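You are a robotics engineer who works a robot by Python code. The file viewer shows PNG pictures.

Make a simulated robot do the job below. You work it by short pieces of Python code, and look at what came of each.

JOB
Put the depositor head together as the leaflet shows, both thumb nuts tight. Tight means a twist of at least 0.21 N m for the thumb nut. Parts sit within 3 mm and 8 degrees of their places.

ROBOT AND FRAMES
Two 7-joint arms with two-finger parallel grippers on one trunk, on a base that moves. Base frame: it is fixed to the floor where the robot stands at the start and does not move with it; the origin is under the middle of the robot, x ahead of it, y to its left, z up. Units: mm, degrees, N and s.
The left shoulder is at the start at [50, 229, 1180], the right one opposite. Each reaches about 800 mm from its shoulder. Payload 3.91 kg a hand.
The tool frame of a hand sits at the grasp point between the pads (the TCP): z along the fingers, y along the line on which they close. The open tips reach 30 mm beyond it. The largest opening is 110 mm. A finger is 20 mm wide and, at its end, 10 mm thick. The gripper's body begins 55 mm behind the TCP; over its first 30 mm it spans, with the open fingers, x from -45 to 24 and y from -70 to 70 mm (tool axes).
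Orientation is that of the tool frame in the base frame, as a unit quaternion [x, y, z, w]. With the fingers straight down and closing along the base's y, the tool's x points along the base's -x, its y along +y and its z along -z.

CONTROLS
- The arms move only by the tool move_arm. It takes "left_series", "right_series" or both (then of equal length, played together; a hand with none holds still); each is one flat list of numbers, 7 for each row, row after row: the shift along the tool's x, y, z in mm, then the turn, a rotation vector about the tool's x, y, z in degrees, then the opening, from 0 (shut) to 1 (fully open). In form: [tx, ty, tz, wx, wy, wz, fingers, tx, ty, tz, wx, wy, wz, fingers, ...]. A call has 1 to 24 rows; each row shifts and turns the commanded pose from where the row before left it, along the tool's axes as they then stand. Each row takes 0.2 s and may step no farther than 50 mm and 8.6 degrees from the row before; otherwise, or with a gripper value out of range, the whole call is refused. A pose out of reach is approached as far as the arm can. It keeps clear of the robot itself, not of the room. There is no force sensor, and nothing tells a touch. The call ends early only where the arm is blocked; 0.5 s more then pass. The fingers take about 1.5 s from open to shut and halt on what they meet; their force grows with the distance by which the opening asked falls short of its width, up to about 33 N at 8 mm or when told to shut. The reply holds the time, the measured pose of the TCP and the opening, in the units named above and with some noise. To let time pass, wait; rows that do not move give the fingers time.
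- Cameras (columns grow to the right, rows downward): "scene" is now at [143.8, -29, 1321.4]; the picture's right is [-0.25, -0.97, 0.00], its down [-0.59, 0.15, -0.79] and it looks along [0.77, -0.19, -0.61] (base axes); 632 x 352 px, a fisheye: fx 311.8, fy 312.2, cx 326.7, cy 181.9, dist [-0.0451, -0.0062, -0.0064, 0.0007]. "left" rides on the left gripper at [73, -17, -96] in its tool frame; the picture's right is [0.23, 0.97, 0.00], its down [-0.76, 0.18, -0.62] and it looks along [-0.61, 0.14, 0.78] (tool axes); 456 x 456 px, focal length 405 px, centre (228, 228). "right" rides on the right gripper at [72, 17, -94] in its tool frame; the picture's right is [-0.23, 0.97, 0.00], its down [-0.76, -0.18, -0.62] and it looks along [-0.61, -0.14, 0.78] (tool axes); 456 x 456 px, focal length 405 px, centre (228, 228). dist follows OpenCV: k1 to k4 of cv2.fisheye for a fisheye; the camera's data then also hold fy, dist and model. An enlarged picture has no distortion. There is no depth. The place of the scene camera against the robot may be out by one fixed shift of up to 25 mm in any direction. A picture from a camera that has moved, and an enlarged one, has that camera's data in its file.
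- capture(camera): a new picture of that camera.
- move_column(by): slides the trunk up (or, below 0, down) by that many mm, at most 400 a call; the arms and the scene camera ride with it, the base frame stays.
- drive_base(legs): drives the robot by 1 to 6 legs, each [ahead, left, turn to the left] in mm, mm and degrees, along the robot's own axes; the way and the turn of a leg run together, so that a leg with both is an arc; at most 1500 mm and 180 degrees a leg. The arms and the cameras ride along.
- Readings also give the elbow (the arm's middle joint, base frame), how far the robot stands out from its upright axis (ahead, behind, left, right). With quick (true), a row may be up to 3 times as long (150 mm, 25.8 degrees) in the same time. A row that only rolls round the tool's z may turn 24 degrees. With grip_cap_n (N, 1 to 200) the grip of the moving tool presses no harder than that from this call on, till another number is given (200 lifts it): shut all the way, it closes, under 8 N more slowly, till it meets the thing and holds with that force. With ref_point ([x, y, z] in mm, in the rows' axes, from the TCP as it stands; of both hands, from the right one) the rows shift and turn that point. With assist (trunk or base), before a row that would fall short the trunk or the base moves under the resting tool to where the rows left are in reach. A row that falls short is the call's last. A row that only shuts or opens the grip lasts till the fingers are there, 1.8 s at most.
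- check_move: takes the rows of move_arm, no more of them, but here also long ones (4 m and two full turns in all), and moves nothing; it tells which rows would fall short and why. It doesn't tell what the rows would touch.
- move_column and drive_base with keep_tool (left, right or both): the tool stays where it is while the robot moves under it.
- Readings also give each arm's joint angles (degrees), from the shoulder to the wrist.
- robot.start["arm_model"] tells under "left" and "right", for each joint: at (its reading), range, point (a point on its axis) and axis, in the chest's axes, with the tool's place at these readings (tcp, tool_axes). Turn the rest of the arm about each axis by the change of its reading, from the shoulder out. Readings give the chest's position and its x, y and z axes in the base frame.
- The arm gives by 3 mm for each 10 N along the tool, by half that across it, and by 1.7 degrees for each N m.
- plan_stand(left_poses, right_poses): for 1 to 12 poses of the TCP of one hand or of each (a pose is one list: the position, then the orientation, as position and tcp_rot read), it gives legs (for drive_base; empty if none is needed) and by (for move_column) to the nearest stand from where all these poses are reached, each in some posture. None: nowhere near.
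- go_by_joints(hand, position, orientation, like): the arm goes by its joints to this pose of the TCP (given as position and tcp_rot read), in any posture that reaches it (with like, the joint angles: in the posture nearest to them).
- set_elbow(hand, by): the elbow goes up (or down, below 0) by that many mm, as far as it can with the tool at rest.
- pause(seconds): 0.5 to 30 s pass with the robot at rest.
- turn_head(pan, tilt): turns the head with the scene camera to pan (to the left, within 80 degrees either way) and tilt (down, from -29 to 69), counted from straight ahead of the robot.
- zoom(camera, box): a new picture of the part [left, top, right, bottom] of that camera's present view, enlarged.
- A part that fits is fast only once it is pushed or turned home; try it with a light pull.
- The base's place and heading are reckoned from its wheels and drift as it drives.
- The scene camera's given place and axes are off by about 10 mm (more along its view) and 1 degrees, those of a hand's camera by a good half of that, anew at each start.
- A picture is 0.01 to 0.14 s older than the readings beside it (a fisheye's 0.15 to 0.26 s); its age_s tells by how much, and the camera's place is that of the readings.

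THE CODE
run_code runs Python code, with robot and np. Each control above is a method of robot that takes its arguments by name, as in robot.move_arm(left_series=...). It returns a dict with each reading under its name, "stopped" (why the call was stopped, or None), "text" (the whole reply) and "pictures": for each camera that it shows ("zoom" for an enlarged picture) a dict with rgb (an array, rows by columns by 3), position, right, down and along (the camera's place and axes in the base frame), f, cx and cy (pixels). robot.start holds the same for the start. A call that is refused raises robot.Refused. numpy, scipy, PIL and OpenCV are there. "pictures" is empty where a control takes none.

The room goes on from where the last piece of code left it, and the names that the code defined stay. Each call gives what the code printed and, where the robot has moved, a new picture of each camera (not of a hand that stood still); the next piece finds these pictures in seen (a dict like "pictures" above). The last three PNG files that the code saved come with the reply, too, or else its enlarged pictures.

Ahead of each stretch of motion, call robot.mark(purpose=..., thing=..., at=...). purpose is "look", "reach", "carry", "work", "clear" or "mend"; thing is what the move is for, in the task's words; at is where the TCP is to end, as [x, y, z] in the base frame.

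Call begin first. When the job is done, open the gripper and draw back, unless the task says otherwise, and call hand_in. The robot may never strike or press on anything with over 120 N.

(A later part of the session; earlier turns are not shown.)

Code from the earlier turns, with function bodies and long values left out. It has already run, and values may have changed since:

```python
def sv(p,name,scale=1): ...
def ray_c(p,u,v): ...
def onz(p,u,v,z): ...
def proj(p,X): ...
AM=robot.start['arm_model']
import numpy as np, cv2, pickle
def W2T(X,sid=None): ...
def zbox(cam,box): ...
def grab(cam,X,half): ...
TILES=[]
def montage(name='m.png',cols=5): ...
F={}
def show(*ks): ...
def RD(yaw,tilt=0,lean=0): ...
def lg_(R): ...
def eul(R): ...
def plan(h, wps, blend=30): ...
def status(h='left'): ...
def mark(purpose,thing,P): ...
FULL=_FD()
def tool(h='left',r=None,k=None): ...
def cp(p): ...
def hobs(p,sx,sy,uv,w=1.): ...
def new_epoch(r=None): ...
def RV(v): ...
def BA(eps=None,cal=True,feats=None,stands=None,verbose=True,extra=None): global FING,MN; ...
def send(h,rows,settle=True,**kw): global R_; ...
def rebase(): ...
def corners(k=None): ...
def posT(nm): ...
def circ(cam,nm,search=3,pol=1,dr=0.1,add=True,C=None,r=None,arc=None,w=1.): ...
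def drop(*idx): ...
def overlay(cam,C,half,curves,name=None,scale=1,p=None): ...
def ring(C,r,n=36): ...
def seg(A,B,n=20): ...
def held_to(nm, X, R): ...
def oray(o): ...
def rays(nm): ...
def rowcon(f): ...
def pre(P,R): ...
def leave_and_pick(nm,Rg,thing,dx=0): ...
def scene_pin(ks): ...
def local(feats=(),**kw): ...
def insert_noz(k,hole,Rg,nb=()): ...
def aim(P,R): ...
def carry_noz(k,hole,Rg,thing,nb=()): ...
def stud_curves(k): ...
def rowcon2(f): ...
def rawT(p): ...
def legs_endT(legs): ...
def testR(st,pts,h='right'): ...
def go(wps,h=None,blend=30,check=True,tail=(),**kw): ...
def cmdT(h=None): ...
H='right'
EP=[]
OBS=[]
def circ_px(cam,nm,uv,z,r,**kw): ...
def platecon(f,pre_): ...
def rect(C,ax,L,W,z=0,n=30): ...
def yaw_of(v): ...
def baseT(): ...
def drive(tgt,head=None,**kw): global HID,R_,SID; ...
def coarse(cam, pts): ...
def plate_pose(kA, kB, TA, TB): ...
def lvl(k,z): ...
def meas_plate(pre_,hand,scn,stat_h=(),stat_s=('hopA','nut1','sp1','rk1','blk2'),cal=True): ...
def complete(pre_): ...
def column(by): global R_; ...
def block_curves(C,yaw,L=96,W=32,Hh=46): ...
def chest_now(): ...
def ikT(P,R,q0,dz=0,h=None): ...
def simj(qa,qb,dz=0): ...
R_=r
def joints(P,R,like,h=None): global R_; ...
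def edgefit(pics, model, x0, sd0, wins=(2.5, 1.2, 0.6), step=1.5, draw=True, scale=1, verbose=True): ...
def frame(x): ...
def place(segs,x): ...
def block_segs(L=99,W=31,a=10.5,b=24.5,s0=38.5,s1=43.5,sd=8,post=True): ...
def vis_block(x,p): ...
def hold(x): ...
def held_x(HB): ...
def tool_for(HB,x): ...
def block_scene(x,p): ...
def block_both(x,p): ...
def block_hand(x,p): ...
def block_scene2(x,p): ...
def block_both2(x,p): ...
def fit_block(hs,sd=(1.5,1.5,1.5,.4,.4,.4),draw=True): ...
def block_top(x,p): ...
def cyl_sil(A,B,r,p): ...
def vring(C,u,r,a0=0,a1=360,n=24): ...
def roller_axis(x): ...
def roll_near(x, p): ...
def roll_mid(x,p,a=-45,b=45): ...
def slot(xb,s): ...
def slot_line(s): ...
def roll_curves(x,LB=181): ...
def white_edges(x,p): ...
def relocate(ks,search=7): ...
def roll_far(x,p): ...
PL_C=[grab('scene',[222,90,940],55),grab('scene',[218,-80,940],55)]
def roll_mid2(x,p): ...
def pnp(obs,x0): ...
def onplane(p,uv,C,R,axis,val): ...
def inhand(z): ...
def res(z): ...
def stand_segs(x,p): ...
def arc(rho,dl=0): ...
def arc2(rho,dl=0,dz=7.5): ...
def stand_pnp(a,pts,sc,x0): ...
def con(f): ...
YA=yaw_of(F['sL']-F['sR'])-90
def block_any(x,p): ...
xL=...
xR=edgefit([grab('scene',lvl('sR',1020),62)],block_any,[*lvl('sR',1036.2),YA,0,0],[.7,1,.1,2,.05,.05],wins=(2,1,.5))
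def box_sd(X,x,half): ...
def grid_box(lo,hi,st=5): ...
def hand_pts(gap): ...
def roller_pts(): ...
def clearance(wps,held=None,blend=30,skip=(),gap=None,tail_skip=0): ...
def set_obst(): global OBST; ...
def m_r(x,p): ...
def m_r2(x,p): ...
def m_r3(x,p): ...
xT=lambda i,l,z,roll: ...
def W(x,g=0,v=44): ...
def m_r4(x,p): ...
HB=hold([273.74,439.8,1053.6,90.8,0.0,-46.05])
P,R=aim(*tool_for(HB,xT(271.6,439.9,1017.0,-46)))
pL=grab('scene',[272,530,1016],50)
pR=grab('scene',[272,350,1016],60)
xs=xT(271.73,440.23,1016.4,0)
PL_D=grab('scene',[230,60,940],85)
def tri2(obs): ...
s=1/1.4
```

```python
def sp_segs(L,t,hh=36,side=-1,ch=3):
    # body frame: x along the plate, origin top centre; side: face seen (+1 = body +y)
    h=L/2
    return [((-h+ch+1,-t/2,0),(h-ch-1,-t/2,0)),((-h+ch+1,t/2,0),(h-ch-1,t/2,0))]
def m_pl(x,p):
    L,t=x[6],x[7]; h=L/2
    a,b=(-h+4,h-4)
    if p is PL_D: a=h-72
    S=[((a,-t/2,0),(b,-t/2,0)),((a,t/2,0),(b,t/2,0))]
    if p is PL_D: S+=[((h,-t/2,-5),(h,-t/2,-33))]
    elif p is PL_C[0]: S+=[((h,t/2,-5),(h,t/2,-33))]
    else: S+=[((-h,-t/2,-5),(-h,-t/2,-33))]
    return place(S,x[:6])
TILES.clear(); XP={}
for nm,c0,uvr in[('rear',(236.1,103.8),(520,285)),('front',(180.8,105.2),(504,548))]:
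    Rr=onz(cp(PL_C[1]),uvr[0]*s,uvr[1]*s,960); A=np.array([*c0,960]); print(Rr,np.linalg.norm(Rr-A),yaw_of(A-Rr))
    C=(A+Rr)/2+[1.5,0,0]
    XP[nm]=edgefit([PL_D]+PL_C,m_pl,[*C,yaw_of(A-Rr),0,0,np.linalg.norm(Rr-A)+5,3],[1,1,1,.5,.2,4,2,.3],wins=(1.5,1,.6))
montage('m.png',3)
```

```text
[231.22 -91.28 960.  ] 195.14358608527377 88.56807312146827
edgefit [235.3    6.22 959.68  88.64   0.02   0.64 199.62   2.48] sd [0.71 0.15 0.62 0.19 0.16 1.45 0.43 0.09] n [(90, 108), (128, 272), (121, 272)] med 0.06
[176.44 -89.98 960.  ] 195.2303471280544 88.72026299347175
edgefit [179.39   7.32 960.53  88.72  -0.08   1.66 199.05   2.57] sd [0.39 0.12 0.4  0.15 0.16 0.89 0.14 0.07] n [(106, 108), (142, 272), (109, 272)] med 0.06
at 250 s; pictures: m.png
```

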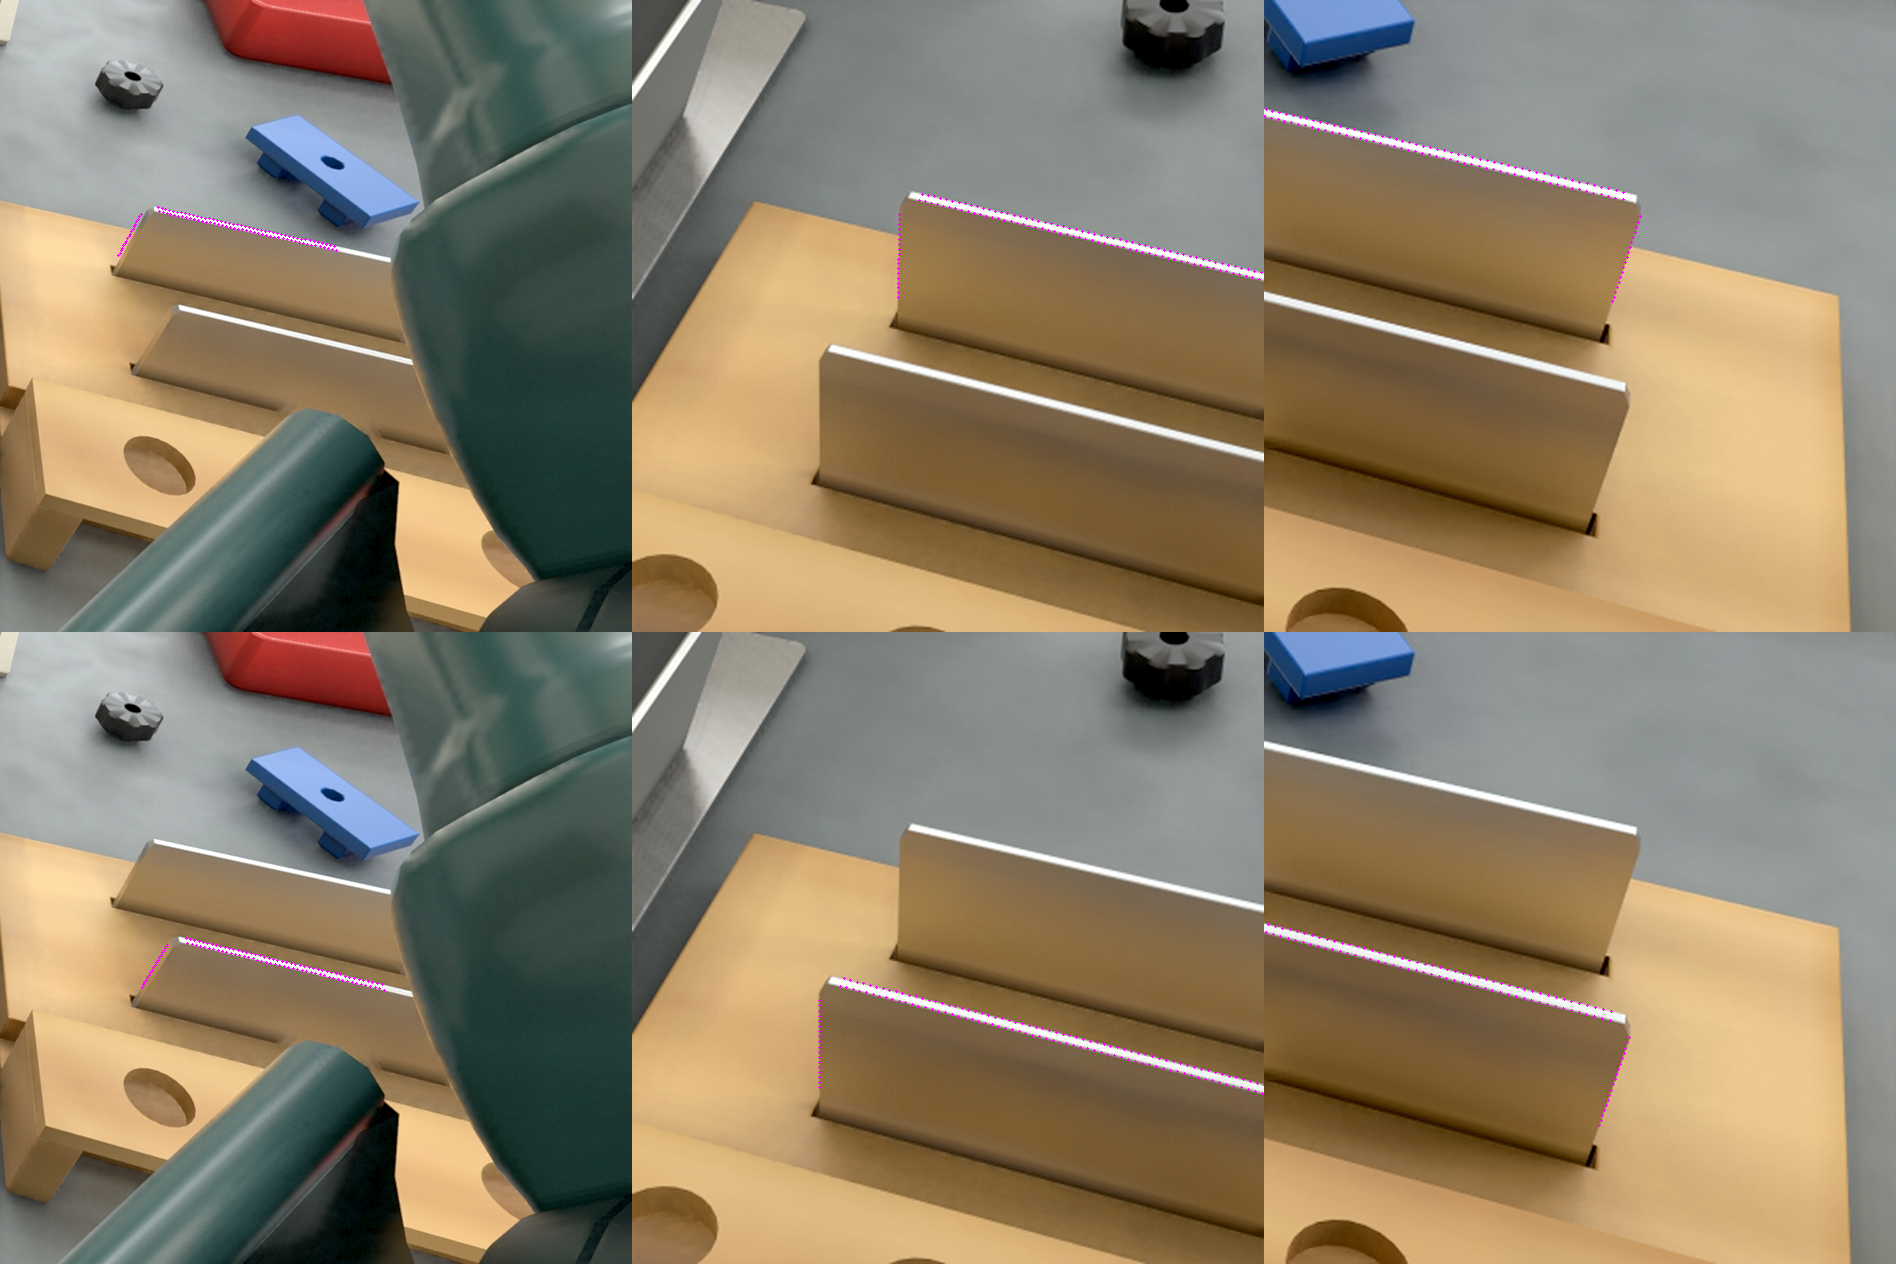

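```python
def set_obst2():
    set_obst()
    OBST['roller2']=([*slot_line(-17.5)[0][:2],1016.4,YA,0,0],[15.5,91,15.5])
    OBST['plates']=([207,6.7,930,-1.3,0,0],[30,100,30])
    OBST['rack']=([185,10,910,-1.3,0,0],[95,150,10]); OBST['rack2']=([115,8,923,-1.3,0,0],[28,150,23])
    Ca=(F['sL']+F['sR'])/2
    OBST['axles']=([Ca[0],Ca[1],1016.4,YA,0,0],[24,139,6])
set_obst2()
def simq(wps,blend=30,q=None):
    q=np.array(R_['right_joint angles']) if q is None else q
    for P,R,_ in plan(H,wps,blend):
        q,e=ikT(P,R,q); print(P.round(),q.round(),round(e,1))
P0,R0=cmdT(); xp=XP['rear']; Rg=RD(xp[3]-180)
wps=[(P0-42*R0[:,2],R0,None,25),([180,300,1062],RD(-90,0,0)@RV([0,0,0]),30),([222,90,1040],Rg,26),([xp[0],xp[1],1005],Rg,26,30)]
wps[1]=([185,300,1062],RV([0,-25,0])@RD(-90),30)
clearance(wps); simq(wps)
```

```text
clearance (mm,row of 14): [(('hand', 'roller2'), (-1.1, 0.2)), (('hand', 'roller1'), (1.6, 0.2)), (('hand', 'stack'), (5.3, 0.2)), (('hand', 'axles'), (6.2, 0.2)), (('hand', 'blockR'), (13.6, 3.8)), (('hand', 'plates'), (15.0, 14.0))]
[ 243.  437. 1043.] [ 109.   48. -112.  116. -124.   97.   25.] 0.0
[ 226.  433. 1058.] [ 112.   47. -113.  119. -121.   99.   27.] 0.0
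[ 212.  395. 1062.] [ 116.   55. -112.  125. -114.   99.   26.] 0.0
[ 200.  354. 1062.] [ 119.   64. -112.  131. -108.   98.   23.] 0.0
[ 190.  313. 1062.] [ 123.   73. -113.  135. -102.   99.   18.] 0.0
[ 190.  271. 1059.] [ 128.   84. -114.  137.  -99.  101.    9.] 0.0
[ 197.  229. 1055.] [ 129.   95. -112.  137.  -97.  104.   -1.] 0.0
[ 205.  187. 1050.] [ 124.  104. -105.  134.  -95.  107.  -11.] 0.0
[ 212.  146. 1046.] [117. 111. -97. 130. -92. 108. -21.] 0.0
[ 219.  104. 1041.] [111. 116. -92. 125. -89. 108. -30.] 0.0
[ 225.   72. 1032.] [109. 120. -91. 122. -90. 108. -37.] 0.0
[ 229.   46. 1022.] [108. 124. -91. 120. -92. 107. -43.] 0.0
[ 233.   19. 1011.] [106. 127. -91. 117. -93. 104. -49.] 0.0
[ 235.    6. 1005.] [105. 128. -91. 116. -94. 103. -52.] 0.0
at 250 s; pictures: none, as the robot has not moved
```

```python
wps=[(P0-42*R0[:,2],R0,None,25),([175,300,1036],RV([0,-20,0])@RD(-90),30),([215,110,1028],Rg,26),([xp[0],xp[1],1003],Rg,26,30)]
clearance(wps,skip=('roller2',))
mark('reach','side plate',[xp[0],xp[1],981])
go(wps)
sv(FULL[H],'h.png',1.5)
```

```text
clearance (mm,row of 14): [(('hand', 'roller1'), (1.7, 0.2)), (('hand', 'stack'), (5.4, 0.2)), (('hand', 'blockR'), (5.5, 3.9)), (('hand', 'axles'), (6.3, 0.2)), (('hand', 'plates'), (13.0, 14.0)), (('hand', 'hopper'), (18.1, 8.5))]
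ep 66 14 rows; meas-cmd [-0.42  2.16  1.41] [0.   0.06 0.11]
t 253.9 at [ 234.89    8.38 1004.41] ypr [-91.25  -0.     0.06] gap 25.4 q [ 95. 128. -89. 116. -90.  96. -51.] chest z 1176.6 stopped None
at 254 s; pictures: scene, right, h.png
```

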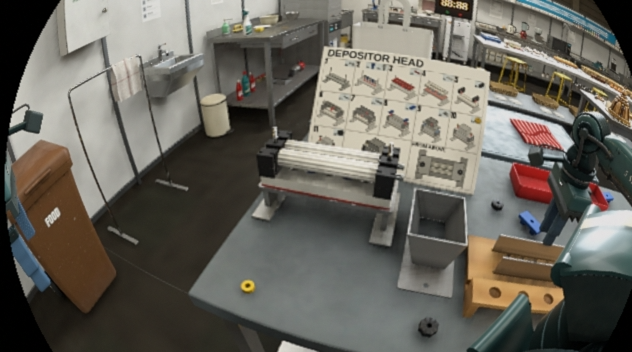

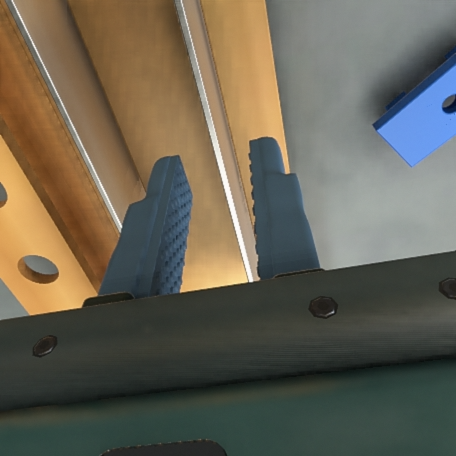

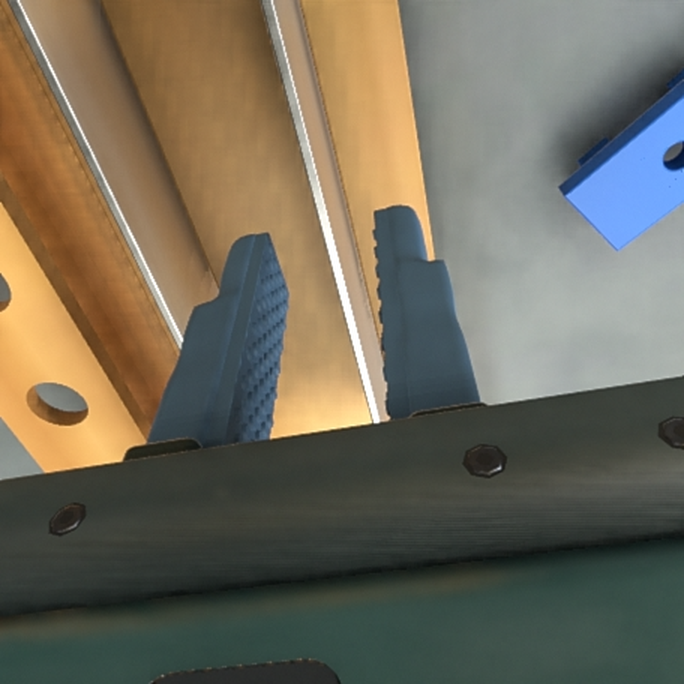

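```python
scene_pin(['hopA','nut1','sp1','rk1','rk2']); TILES.clear()
circ(H,'rk4',search=3,dr=.04,pol=0)
local()
ph=grab(H,[235,15,960],60); ph2=FULL[H]
def m_pl2(x,p):
    if p['cam']=='scene': return m_pl(x,p)
    return place([((-35,-x[7]/2,0),(38,-x[7]/2,0)),((-35,x[7]/2,0),(38,x[7]/2,0))],x[:6])
XP['rear']=edgefit([PL_D]+PL_C+[ph],m_pl2,XP['rear'],[1,1,1,.5,.2,4,2,.3],wins=(1.5,1,.6))
montage('m.png',3)
pbL=grab('scene',[288,548,1025],58); pbR=grab('scene',[290,332,1025],58)
xL2=edgefit([pbL],block_any,xL,[1,1,.05,2,.02,.02],wins=(1.2,.8,.5),scale=1.4); xR2=edgefit([pbR],block_any,xR,[1,1,.05,2,.02,.02],wins=(1.2,.8,.5),scale=1.4)
montage('b.png',2)
```

```text
right rk4 [112.63 -46.3  946.03] d [ 0.24 -0.82] r 11.49
rms 0.02 worst [(66, 's', 'rk2', 0.03), (66, 's', 'nut1', 0.02), (66, 'r', 'rk4', 0.02), (66, 's', 'hopA', 0.01)]
tool [ 234.5     8.89 1004.28] [-91.3    0.04   0.04] sd [0.39 0.29 0.4  0.08 0.08 0.08] dl [-0.49  1.05 -0.02 -0.04 -0.04  0.03] stand [-489.36  134.6    11.75]
edgefit [235.95   6.05 959.1   88.58   0.07   5.33 198.97   2.68] sd [0.06 0.09 0.06 0.11 0.1  0.73 0.14 0.08] n [(108, 108), (126, 272), (121, 272), (48, 96)] med 0.07
edgefit [ 287.28  548.56 1036.37    1.74    0.03   -0.  ] sd [0.09 0.11 0.05 0.13 0.02 0.02] n [(242, 248)] med 0.11
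edgefit [ 290.26  332.86 1036.23    0.11    0.04   -0.  ] sd [0.1  0.06 0.05 0.08 0.02 0.02] n [(237, 248)] med 0.10
at 254 s; pictures: m.png, b.png
```

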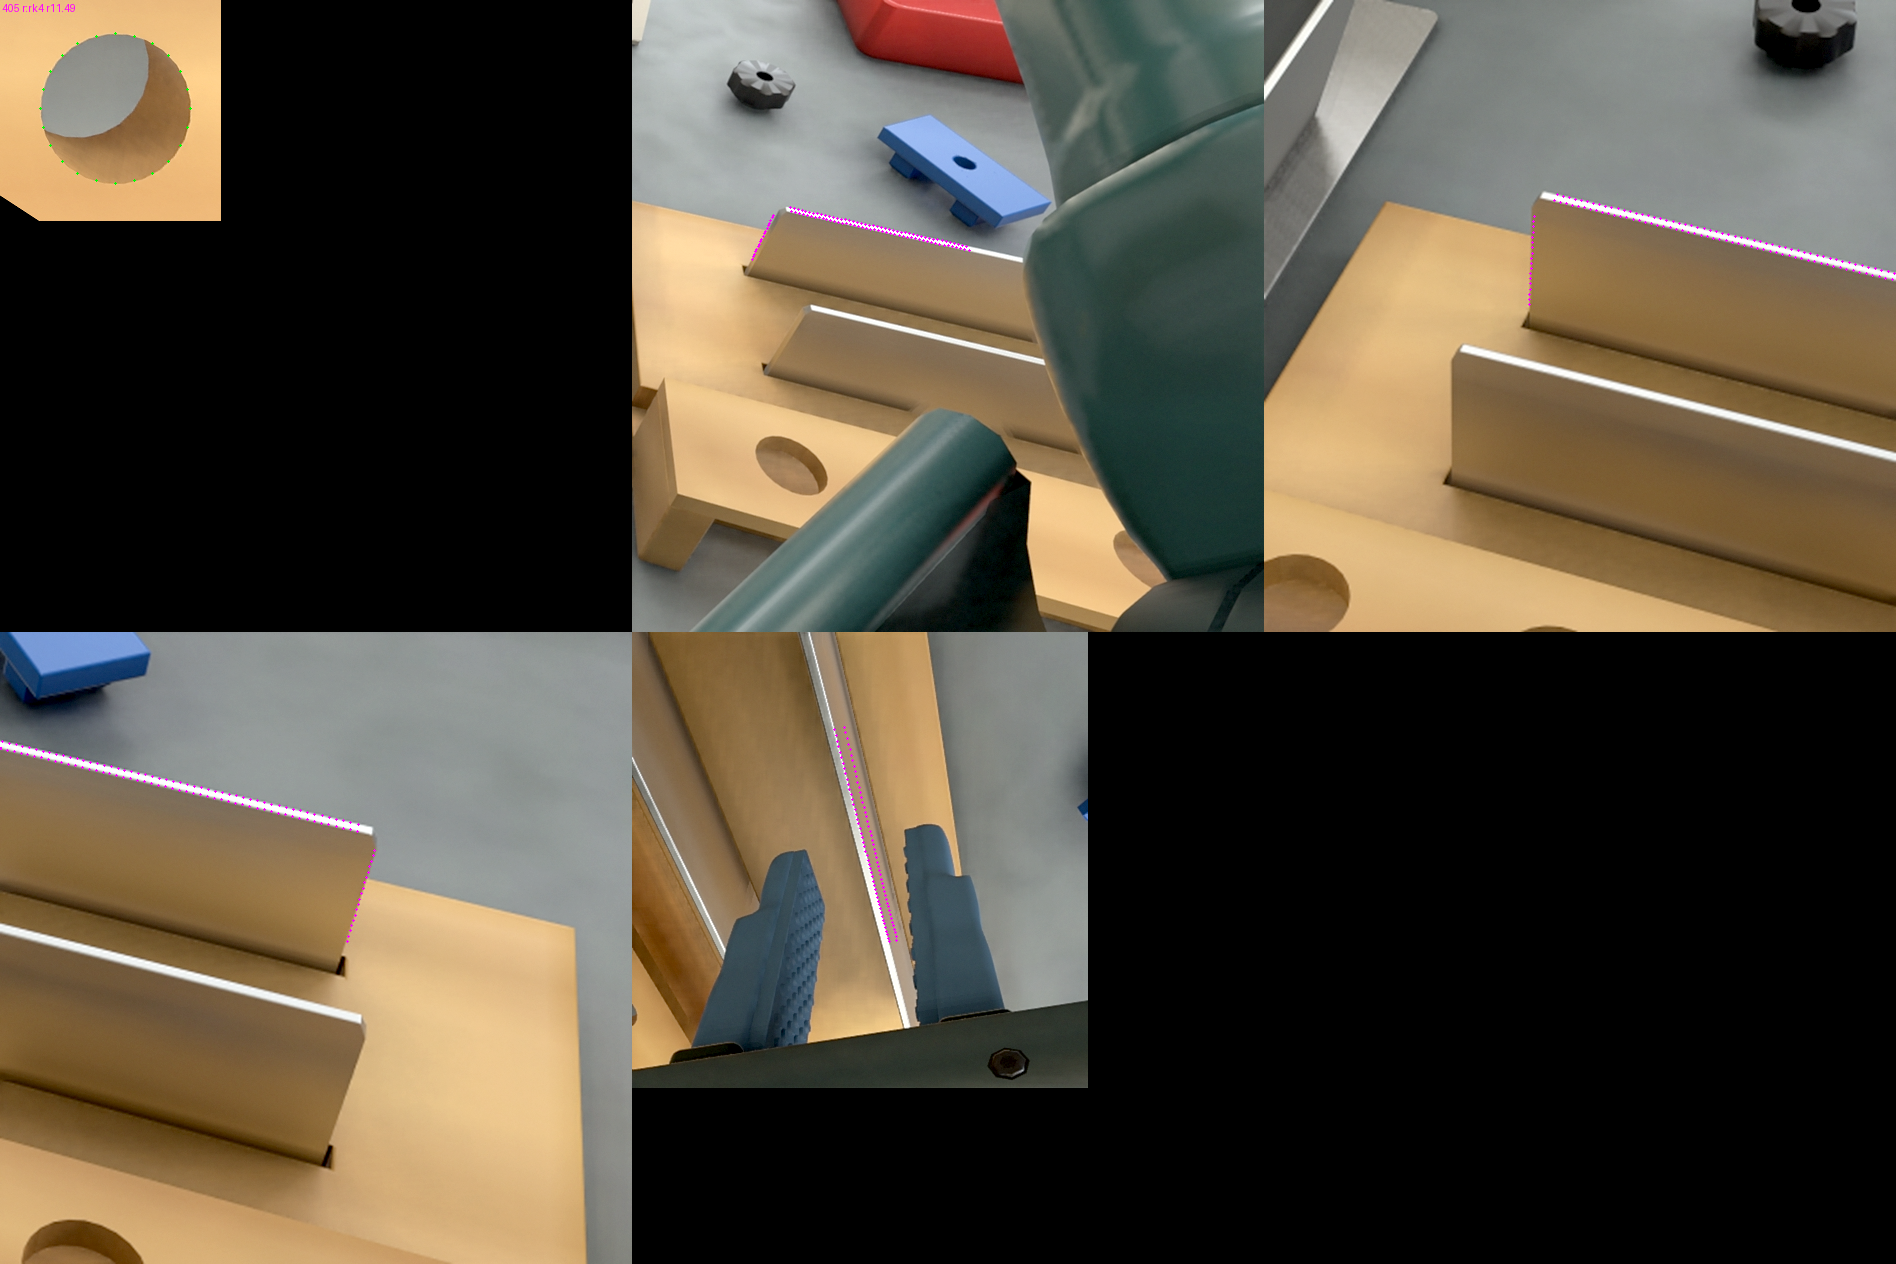

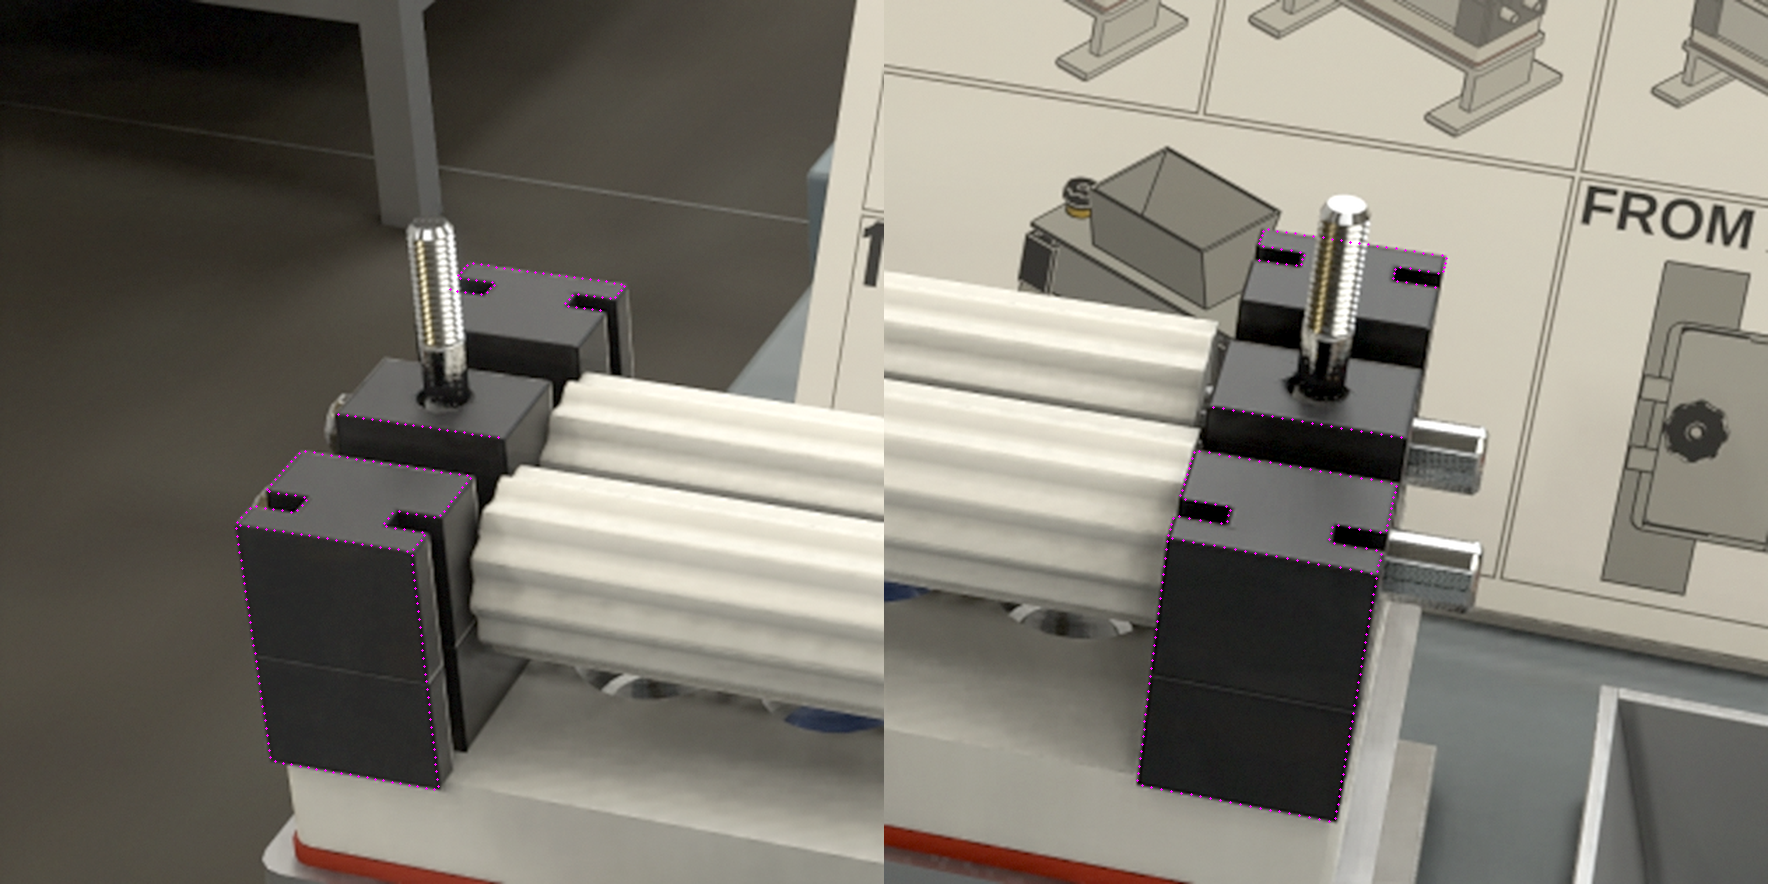

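```python
xL,xR=xL2.copy(),xR2.copy(); set_obst2()
x0=XP['rear'].copy(); x0[0]=233.4; x0[2]=961; x0[5]=0
TILES.clear()
XP['rear']=edgefit([PL_D]+PL_C+[ph],m_pl2,x0,[1,1,1,.5,.2,2,2,.3],wins=(1,.8,.6))
x0=XP['front'].copy(); x0[0]=178.8; x0[2]=961; x0[5]=0
phf=grab(H,[179,15,960],60)
XP['front']=edgefit([PL_D]+PL_C+[phf],m_pl2,x0,[1,1,1,.5,.2,2,2,.3],wins=(1,.8,.6))
montage('m.png',4)
```

```text
edgefit [233.69   6.22 961.1   88.46   0.19   1.04 198.76   2.44] sd [0.03 0.06 0.04 0.07 0.07 0.47 0.1  0.05] n [(108, 108), (128, 272), (120, 272), (96, 96)] med 0.06
edgefit [178.95   7.43 960.98  88.59   0.04   1.04 198.94   2.5 ] sd [0.03 0.07 0.03 0.07 0.08 0.41 0.1  0.05] n [(106, 108), (142, 272), (109, 272), (86, 96)] med 0.06
at 254 s; pictures: none, as the robot has not moved
```

```python
xp=XP['rear']; Rg=RD(88.55-180)
P,R=aim([xp[0],xp[1],981.0],Rg)
go([(P,R,20,14)],tail=[0])
scene_pin(['hopA','nut1','sp1','rk1','rk2']); TILES.clear()
circ(H,'rk4',search=3,dr=.04,pol=0); local()
ph=grab(H,[235,15,950],50); ps=grab('scene',[233,60,945],60)
TILES.clear()
overlay(None,None,None,[np.array(seg(*s)) for s in m_pl2(xp,ph)],p=ph,scale=1.4)
overlay(None,None,None,[np.array(seg(*s)) for s in m_pl(xp,PL_D)],p=ps)
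montage('m.png')
```

```text
ep 67 4 rows; meas-cmd [0.53 1.64 1.65] [-0.    0.05  0.14]
t 256.0 at [235.02   5.19 981.37] ypr [-91.31  -0.     0.05] gap 3.4 q [ 95. 129. -92. 116. -92.  93. -52.] chest z 1174.2 stopped None
right rk4 [111.83 -46.35 946.03] d [-0.57 -0.87] r 11.56
rms 0.02 worst [(67, 's', 'nut1', 0.03), (67, 's', 'rk2', 0.03), (67, 's', 'sp1', 0.03), (67, 's', 'rk1', 0.02)]
tool [235.11   5.52 981.04] [-91.35   0.04   0.  ] sd [0.4  0.29 0.37 0.08 0.08 0.08] dl [-0.28 -0.08 -0.66 -0.05 -0.08 -0.02] stand [-489.36  134.6    11.75]
at 256 s; pictures: scene, right, m.png
```

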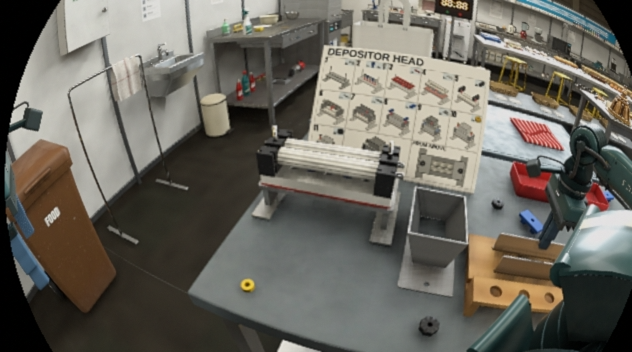

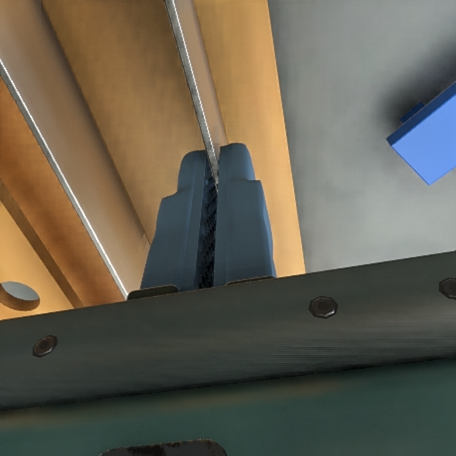

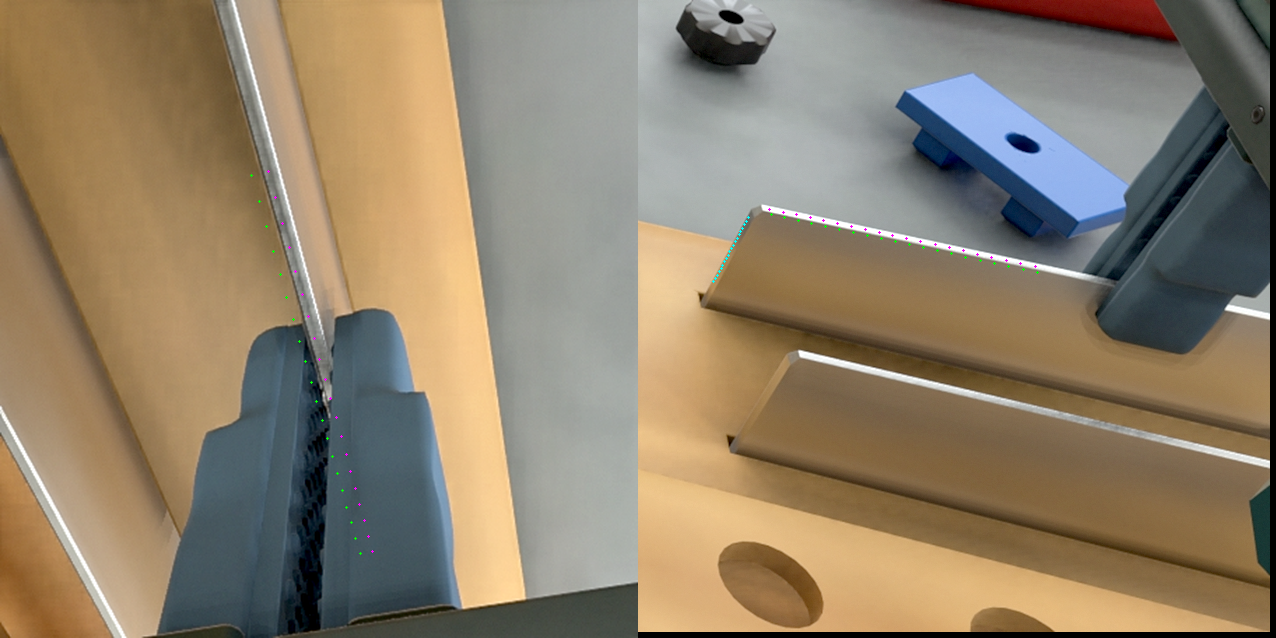

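```python
m=AM['right']
for i in range(7): print(m['at'][i],m['range'][i],np.round(m['point'][i]),np.round(m['axis'][i],2))
c,Rc=chest_now(); print(c, Rc.round(2))
for k in range(25,len(EP)):
    r=EP[k]['r']; P,R=tool(k=k); print(k,EP[k]['sid'],P.round(),eul(R).round(),np.round(r['right_joint angles']),W2T(r['right_elbow'],EP[k]['sid']).round() if 'right_elbow' in r else [x for x in r if 'elbow' in x],round(r['chest position'][2]))
```

```text
108.72 [-66.0, 170.0] [  50. -165.    0.] [ 0. -1.  0.]
43.75 [-23.0, 147.0] [  50. -229.    0.] [ 0.32  0.   -0.95]
-64.65 [-147.0, 147.0] [ 114. -293.   22.] [ 0.68 -0.69  0.23]
118.1 [2.0, 144.0] [ 271. -430.   84.] [-0.57 -0.31  0.76]
-57.2 [-164.0, 164.0] [ 295. -350.  135.] [0.08 0.9  0.43]
115.16 [-115.0, 115.0] [ 311. -166.  221.] [-1.    0.09  0.  ]
-94.94 [-172.0, 172.0] [ 311. -166.  166.] [-0.  0. -1.]
[-302.01  252.82 1174.2 ] [[ 0.65 -0.76  0.  ]
 [ 0.76  0.65  0.  ]
 [ 0.    0.    1.  ]]
25 2 [ 281.  324. 1043.] [-0. -0. -0.] [ 94.  60. -86.  90. -88.  97. -99.] [ 217.   32. 1195.] 1182
26 2 [ 104.  344. 1004.] [-41. -18.  -0.] [ 96.  43. -96. 116. -92. 103. -16.] [ 210.  123. 1205.] 1180
27 2 [106. 348. 957.] [-41. -18.   0.] [  92.   42. -101.  115.  -97.   98.  -16.] [ 209.  130. 1186.] 1180
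28 2 [ 275.  541. 1134.] [ -0. -18.   0.] [ 105.   14.  -96.   40.  -97.   96. -105.] [ 136.  257. 1260.] 1183
29 2 [ 276.  542. 1117.] [ -0. -18.   0.] [ 104.   14.  -96.   42.  -97.   94. -103.] [ 136.  258. 1250.] 1183
30 2 [ 275.  542. 1046.] [ -0. -18.   0.] [ 98.  17. -98.  48. -99.  88. -98.] [ 152.  249. 1221.] 1183
31 2 [ 274.  542. 1046.] [ -0. -18.   0.] [ 98.  17. -98.  48. -99.  88. -98.] [ 152.  249. 1221.] 1183
32 2 [ 373. -206. 1076.] [-99.   0.  -0.] [ 76. 111. -68.  62. -90. 100. -79.] [  77. -194. 1210.] 1182
33 2 [ 369. -318.  939.] [-99.  -0.  -0.] [  90.  104. -110.   29.  -73.   81. -106.] [ 109. -171. 1170.] 1179
34 2 [ 300.  432. 1083.] [-90.  -0.   0.] [ 97.  37. -84.  60. -91. 102. -16.] [ 201.  151. 1214.] 1179
35 2 [ 298.  433. 1055.] [-90.  -0.  -0.] [ 94.  38. -84.  62. -91.  99. -15.] [ 202.  152. 1198.] 1179
36 2 [ 297.  433. 1039.] [-90.   0.  -0.] [ 92.  38. -84.  63. -92.  97. -14.] [ 202.  151. 1189.] 1179
37 2 [ 297.  432. 1037.] [-90.   0.  -0.] [ 92.  38. -84.  63. -92.  97. -14.] [ 202.  151. 1189.] 1179
38 2 [ 428. -307. 1086.] [-180.   25.   -0.] [  98.  110.  -68.   44. -106.   84.  -18.] [  81. -196. 1175.] 1178
39 3 [ 430. -550. 1086.] [180.  25.  -0.] [  98.  110.  -68.   44. -106.   84.  -18.] [  85. -433. 1173.] 1179
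40 3 [ 402. -554.  940.] [-179.   15.   -0.] [ 111.  113. -104.   42.  -94.   74.  -22.] [  78. -436. 1140.] 1179
41 3 [ 262.  -92. 1084.] [-101.   14.  -15.] [102. 101. -83. 127. -96.  91.  -1.] [ 121. -405. 1175.] 1181
42 4 [ 261.  144. 1084.] [-101.   14.  -16.] [102. 101. -84. 127. -96.  91.  -1.] [ 123. -166. 1174.] 1181
43 4 [ 246.  428. 1075.] [-79.  10. -47.] [  96.   47.  -92.  110. -134.   93.   16.] [ 216.   94. 1199.] 1177
44 4 [ 135.  386. 1146.] [-79.  10. -47.] [ 114.   42.  -95.  126. -114.  107.   32.] [ 196.  110. 1277.] 1179
45 4 [108. 393. 977.] [-90.  30.  -0.] [  90.   61.  -97.  126. -109.   58.   30.] [ 217.   20. 1173.] 1176
46 4 [107. 392. 943.] [-90.  31.   0.] [  85.   61.  -99.  125. -115.   54.   32.] [ 216.   18. 1162.] 1176
47 4 [107. 392. 943.] [-90.  31.   0.] [  85.   61.  -99.  125. -115.   54.   32.] [ 216.   18. 1162.] 1176
48 4 [ 195.  400. 1119.] [-40.   5.   0.] [106.  46. -90.  88. -75.  99. -45.] [ 208.   97. 1241.] 1176
49 5 [ 189.  619. 1119.] [-40.   5.   0.] [106.  46. -90.  88. -75.  99. -45.] [ 206.  315. 1239.] 1177
50 5 [ 291.  672. 1044.] [ 0. -0. 17.] [  97.   18.  -99.   34.  -87.  108. -115.] [ 155.  463. 1210.] 1177
51 5 [ 292.  658. 1002.] [ 0. -0. 18.] [  94.   22. -100.   42.  -88.  104. -111.] [ 169.  440. 1193.] 1177
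52 5 [ 293.  649. 1020.] [ 0.  0. 12.] [  96.   29.  -97.   53.  -87.  102. -107.] [ 182.  406. 1207.] 1176
53 5 [ 292.  610. 1081.] [-0.  0. -2.] [ 102.   46.  -91.   74.  -84.   97. -102.] [ 207.  316. 1224.] 1176
54 5 [ 289.  584. 1088.] [ 0.  0. -4.] [ 102.   52.  -90.   80.  -84.   97. -102.] [ 212.  286. 1222.] 1177
55 5 [ 289.  534. 1088.] [ 0. -0. -4.] [ 103.   61.  -90.   89.  -83.   98. -102.] [ 209.  236. 1212.] 1177
56 5 [ 289.  548. 1071.] [ 0.  0. -0.] [ 102.   57.  -91.   85.  -84.   99. -102.] [ 211.  260. 1212.] 1176
57 5 [ 289.  545. 1070.] [ 0. -0. -0.] [ 102.   57.  -91.   85.  -84.   99. -102.] [ 212.  257. 1214.] 1177
58 5 [ 141.  525. 1106.] [-89.  -0.  -0.] [113.  60. -94. 115. -73. 100.  16.] [ 204.  236. 1242.] 1175
59 6 [ 145.  384. 1105.] [-90.  -0.  -0.] [113.  60. -94. 115. -73. 100.  16.] [ 202.   95. 1243.] 1175
60 6 [107. 389. 939.] [-89.   0.  -0.] [  94.   58. -105.  124.  -94.   80.   24.] [ 214.  113. 1184.] 1175
61 6 [ 247.  443. 1076.] [-89.  -0. -46.] [ 112.   48. -110.  114. -121.   99.   22.] [ 207.  159. 1251.] 1175
62 6 [ 257.  440. 1070.] [-89.  -0. -46.] [ 111.   49. -111.  114. -122.   98.   20.] [ 207.  152. 1249.] 1175
63 6 [ 254.  439. 1046.] [-89.  -0. -46.] [ 109.   49. -112.  114. -125.   96.   23.] [ 207.  156. 1236.] 1175
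64 6 [ 253.  439. 1033.] [-89.  -0. -46.] [ 108.   49. -114.  114. -125.   95.   25.] [ 207.  156. 1232.] 1174
65 6 [ 254.  439. 1034.] [-89.  -0. -46.] [ 108.   48. -114.  114. -125.   95.   25.] [ 209.  159. 1238.] 1174
66 6 [ 234.    9. 1004.] [-91.   0.   0.] [ 95. 128. -89. 116. -90.  96. -51.] [ -15. -157. 1158.] 1177
67 6 [235.   6. 981.] [-91.   0.   0.] [ 95. 129. -92. 116. -92.  93. -52.] [ -18. -158. 1160.] 1174
at 256 s; pictures: none, as the robot has not moved
```

```python
mark('carry','side plate',[329.8,441.4,1062])
column(80)
scene_pin(['hopA','nut1','sp1','rk1','rk2']); TILES.clear()
local()
P,R=tool()
ps=grab('scene',P+[0,0,-45],120); sv(ps,'m.png',1.6)
```

```text
column stopped None []
t 258.1 at [ 234.8     4.1  1061.39] ypr [-91.25  -0.     0.1 ] gap 3.4 q [ 96. 129. -93. 116. -92.  94. -52.] chest z 1252.3 stopped None
meas-cmd [0.31 0.55 1.67]
scene rk2 rejected [1.8 2.2 0. ]
rms 0.03 worst [(68, 's', 'sp1', 0.05), (68, 's', 'hopA', 0.03), (68, 's', 'nut1', 0.02), (68, 's', 'rk1', 0.01)]
tool [ 234.73    4.17 1061.32] [-91.27   0.01   0.09] sd [0.56 0.56 0.55 0.08 0.08 0.08] dl [ 0.27  0.48  0.02 -0.06  0.01  0.06] stand [-489.36  134.6    11.75]
at 258 s; pictures: scene, right, left, m.png
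```

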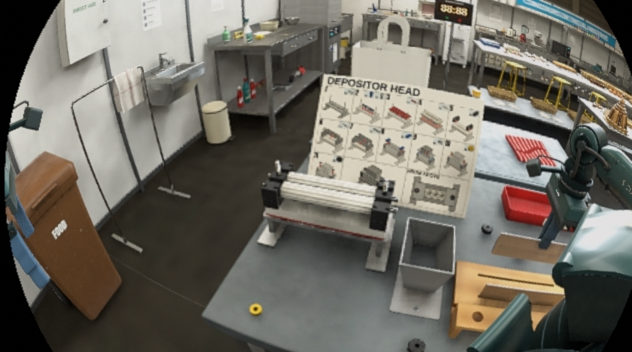

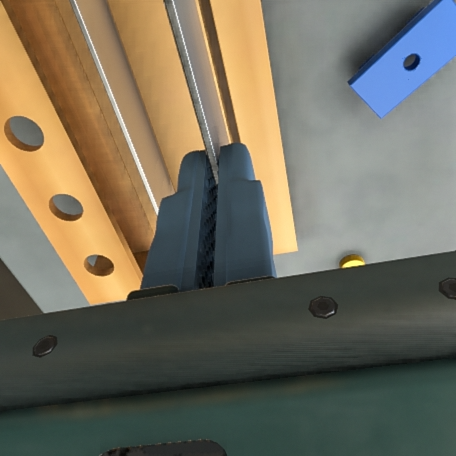

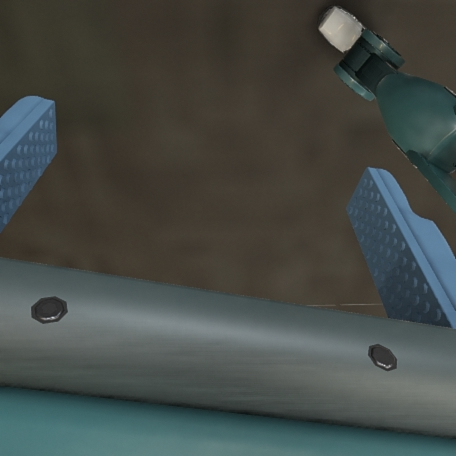

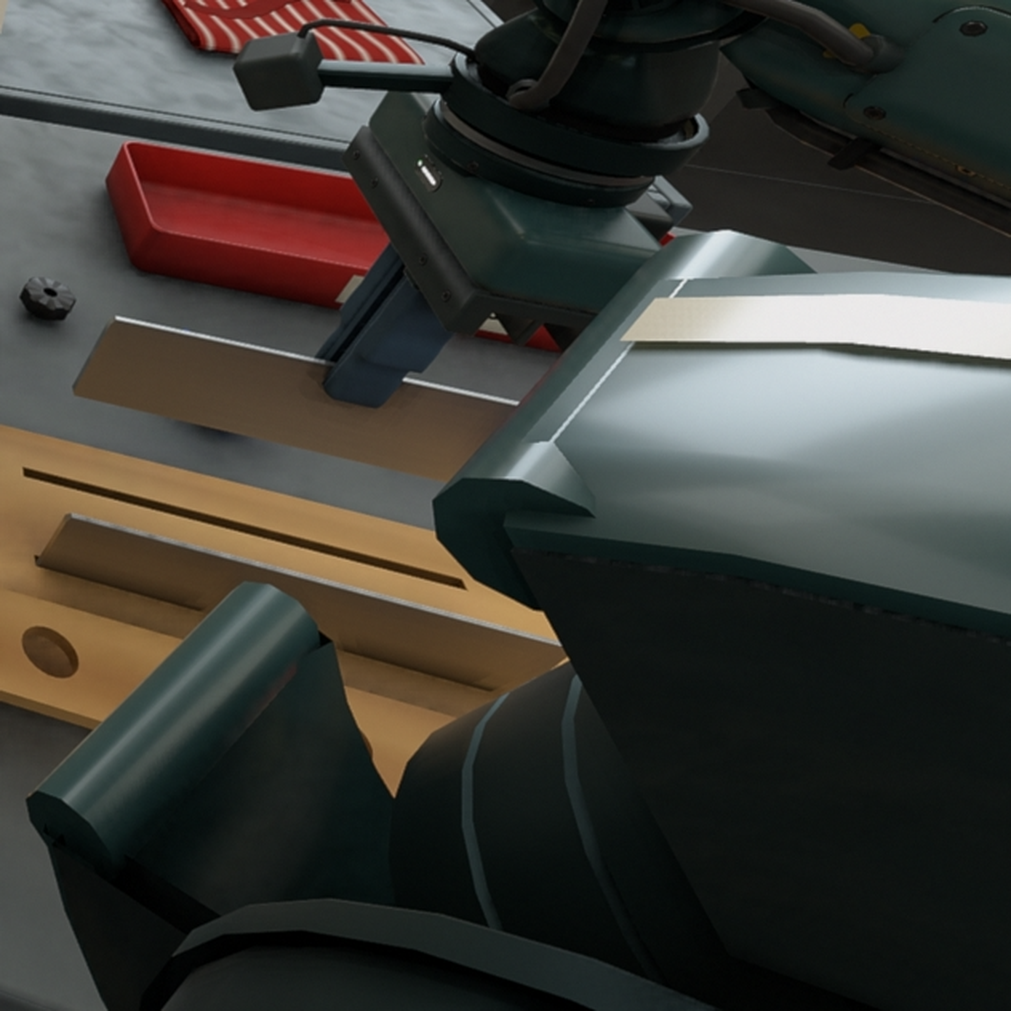

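```python
TILES.clear()
for k in['rk3','rk4','rk5']: circ(H,k,search=2,dr=.04,pol=0)
circ(H,'cap1',search=2,dr=.06,pol=1); local(feats=['cap1']); show('cap1')
CAP1_H=grab(H,F['cap1'],48)
P,R=tool()
ps=grab('scene',P+[0,55,-45],65); ph=grab(H,P+[0,25,-35],40)
xh=[P[0],P[1]+.7,P[2]-20,88.7,0,0]
for hh in(48,54,58): print(hh,proj(cp(ps),place([((99,0,-hh),(0,0,0))],xh)[0][0]))
TILES.clear()
def m_hp(x,p):
    h=99.45; t=2.5; hh=x[6]
    if p['cam']=='scene': S=[((25,-t/2,0),(h-4,-t/2,0)),((25,t/2,0),(h-4,t/2,0)),((h,-t/2,-5),(h,-t/2,-hh+5)),((0,t/2,-hh),(h-4,t/2,-hh))]
    else: S=[((14,-t/2,0),(50,-t/2,0)),((14,t/2,0),(50,t/2,0)),((10,-t/2,-hh),(45,-t/2,-hh))]
    return place(S,x[:6])
xf=edgefit([ps,ph],m_hp,[*xh,54],[.5,1,1,.2,.5,.3,4],wins=(3,2,1,.6),scale=1.4)
montage('m.png')
```

```text
right rk3 [113.08   8.05 945.93] d [-0.66 -1.11] r 11.54
right rk4 [111.63 -47.01 946.03] d [-0.76 -1.53] r 11.53
right rk5 [ 110.13 -102.12  946.03] d [-0.88 -1.27] r 11.53
right cap1 [344.8  -13.52 920.58] d [ 0.16 -1.86] r 4.81
rms 0.10 worst [(68, 'r', 'rk4', 0.22), (68, 'r', 'rk5', 0.18), (68, 's', 'sp1', 0.05), (68, 's', 'hopA', 0.03)]
tool [ 235.05    5.15 1060.8 ] [-91.21   0.06   0.09] sd [0.25 0.21 0.28 0.07 0.07 0.06] dl [ 0.79  1.38 -0.5  -0.01 -0.    0.11] stand [-489.36  134.6    11.75]
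cap1 [344.85 -11.97 920.88] [0.28 0.26 0.45]
48 [[ 85.4  294.54]]
54 [[ 78.89 306.22]]
58 [[ 74.6  313.92]]
edgefit [ 235.31    5.64 1041.18   88.64    0.23   -0.73   56.53] sd [0.1  0.08 0.12 0.14 0.14 0.09 0.11] n [(186, 186), (71, 71)] med 0.07
at 258 s; pictures: m.png
```

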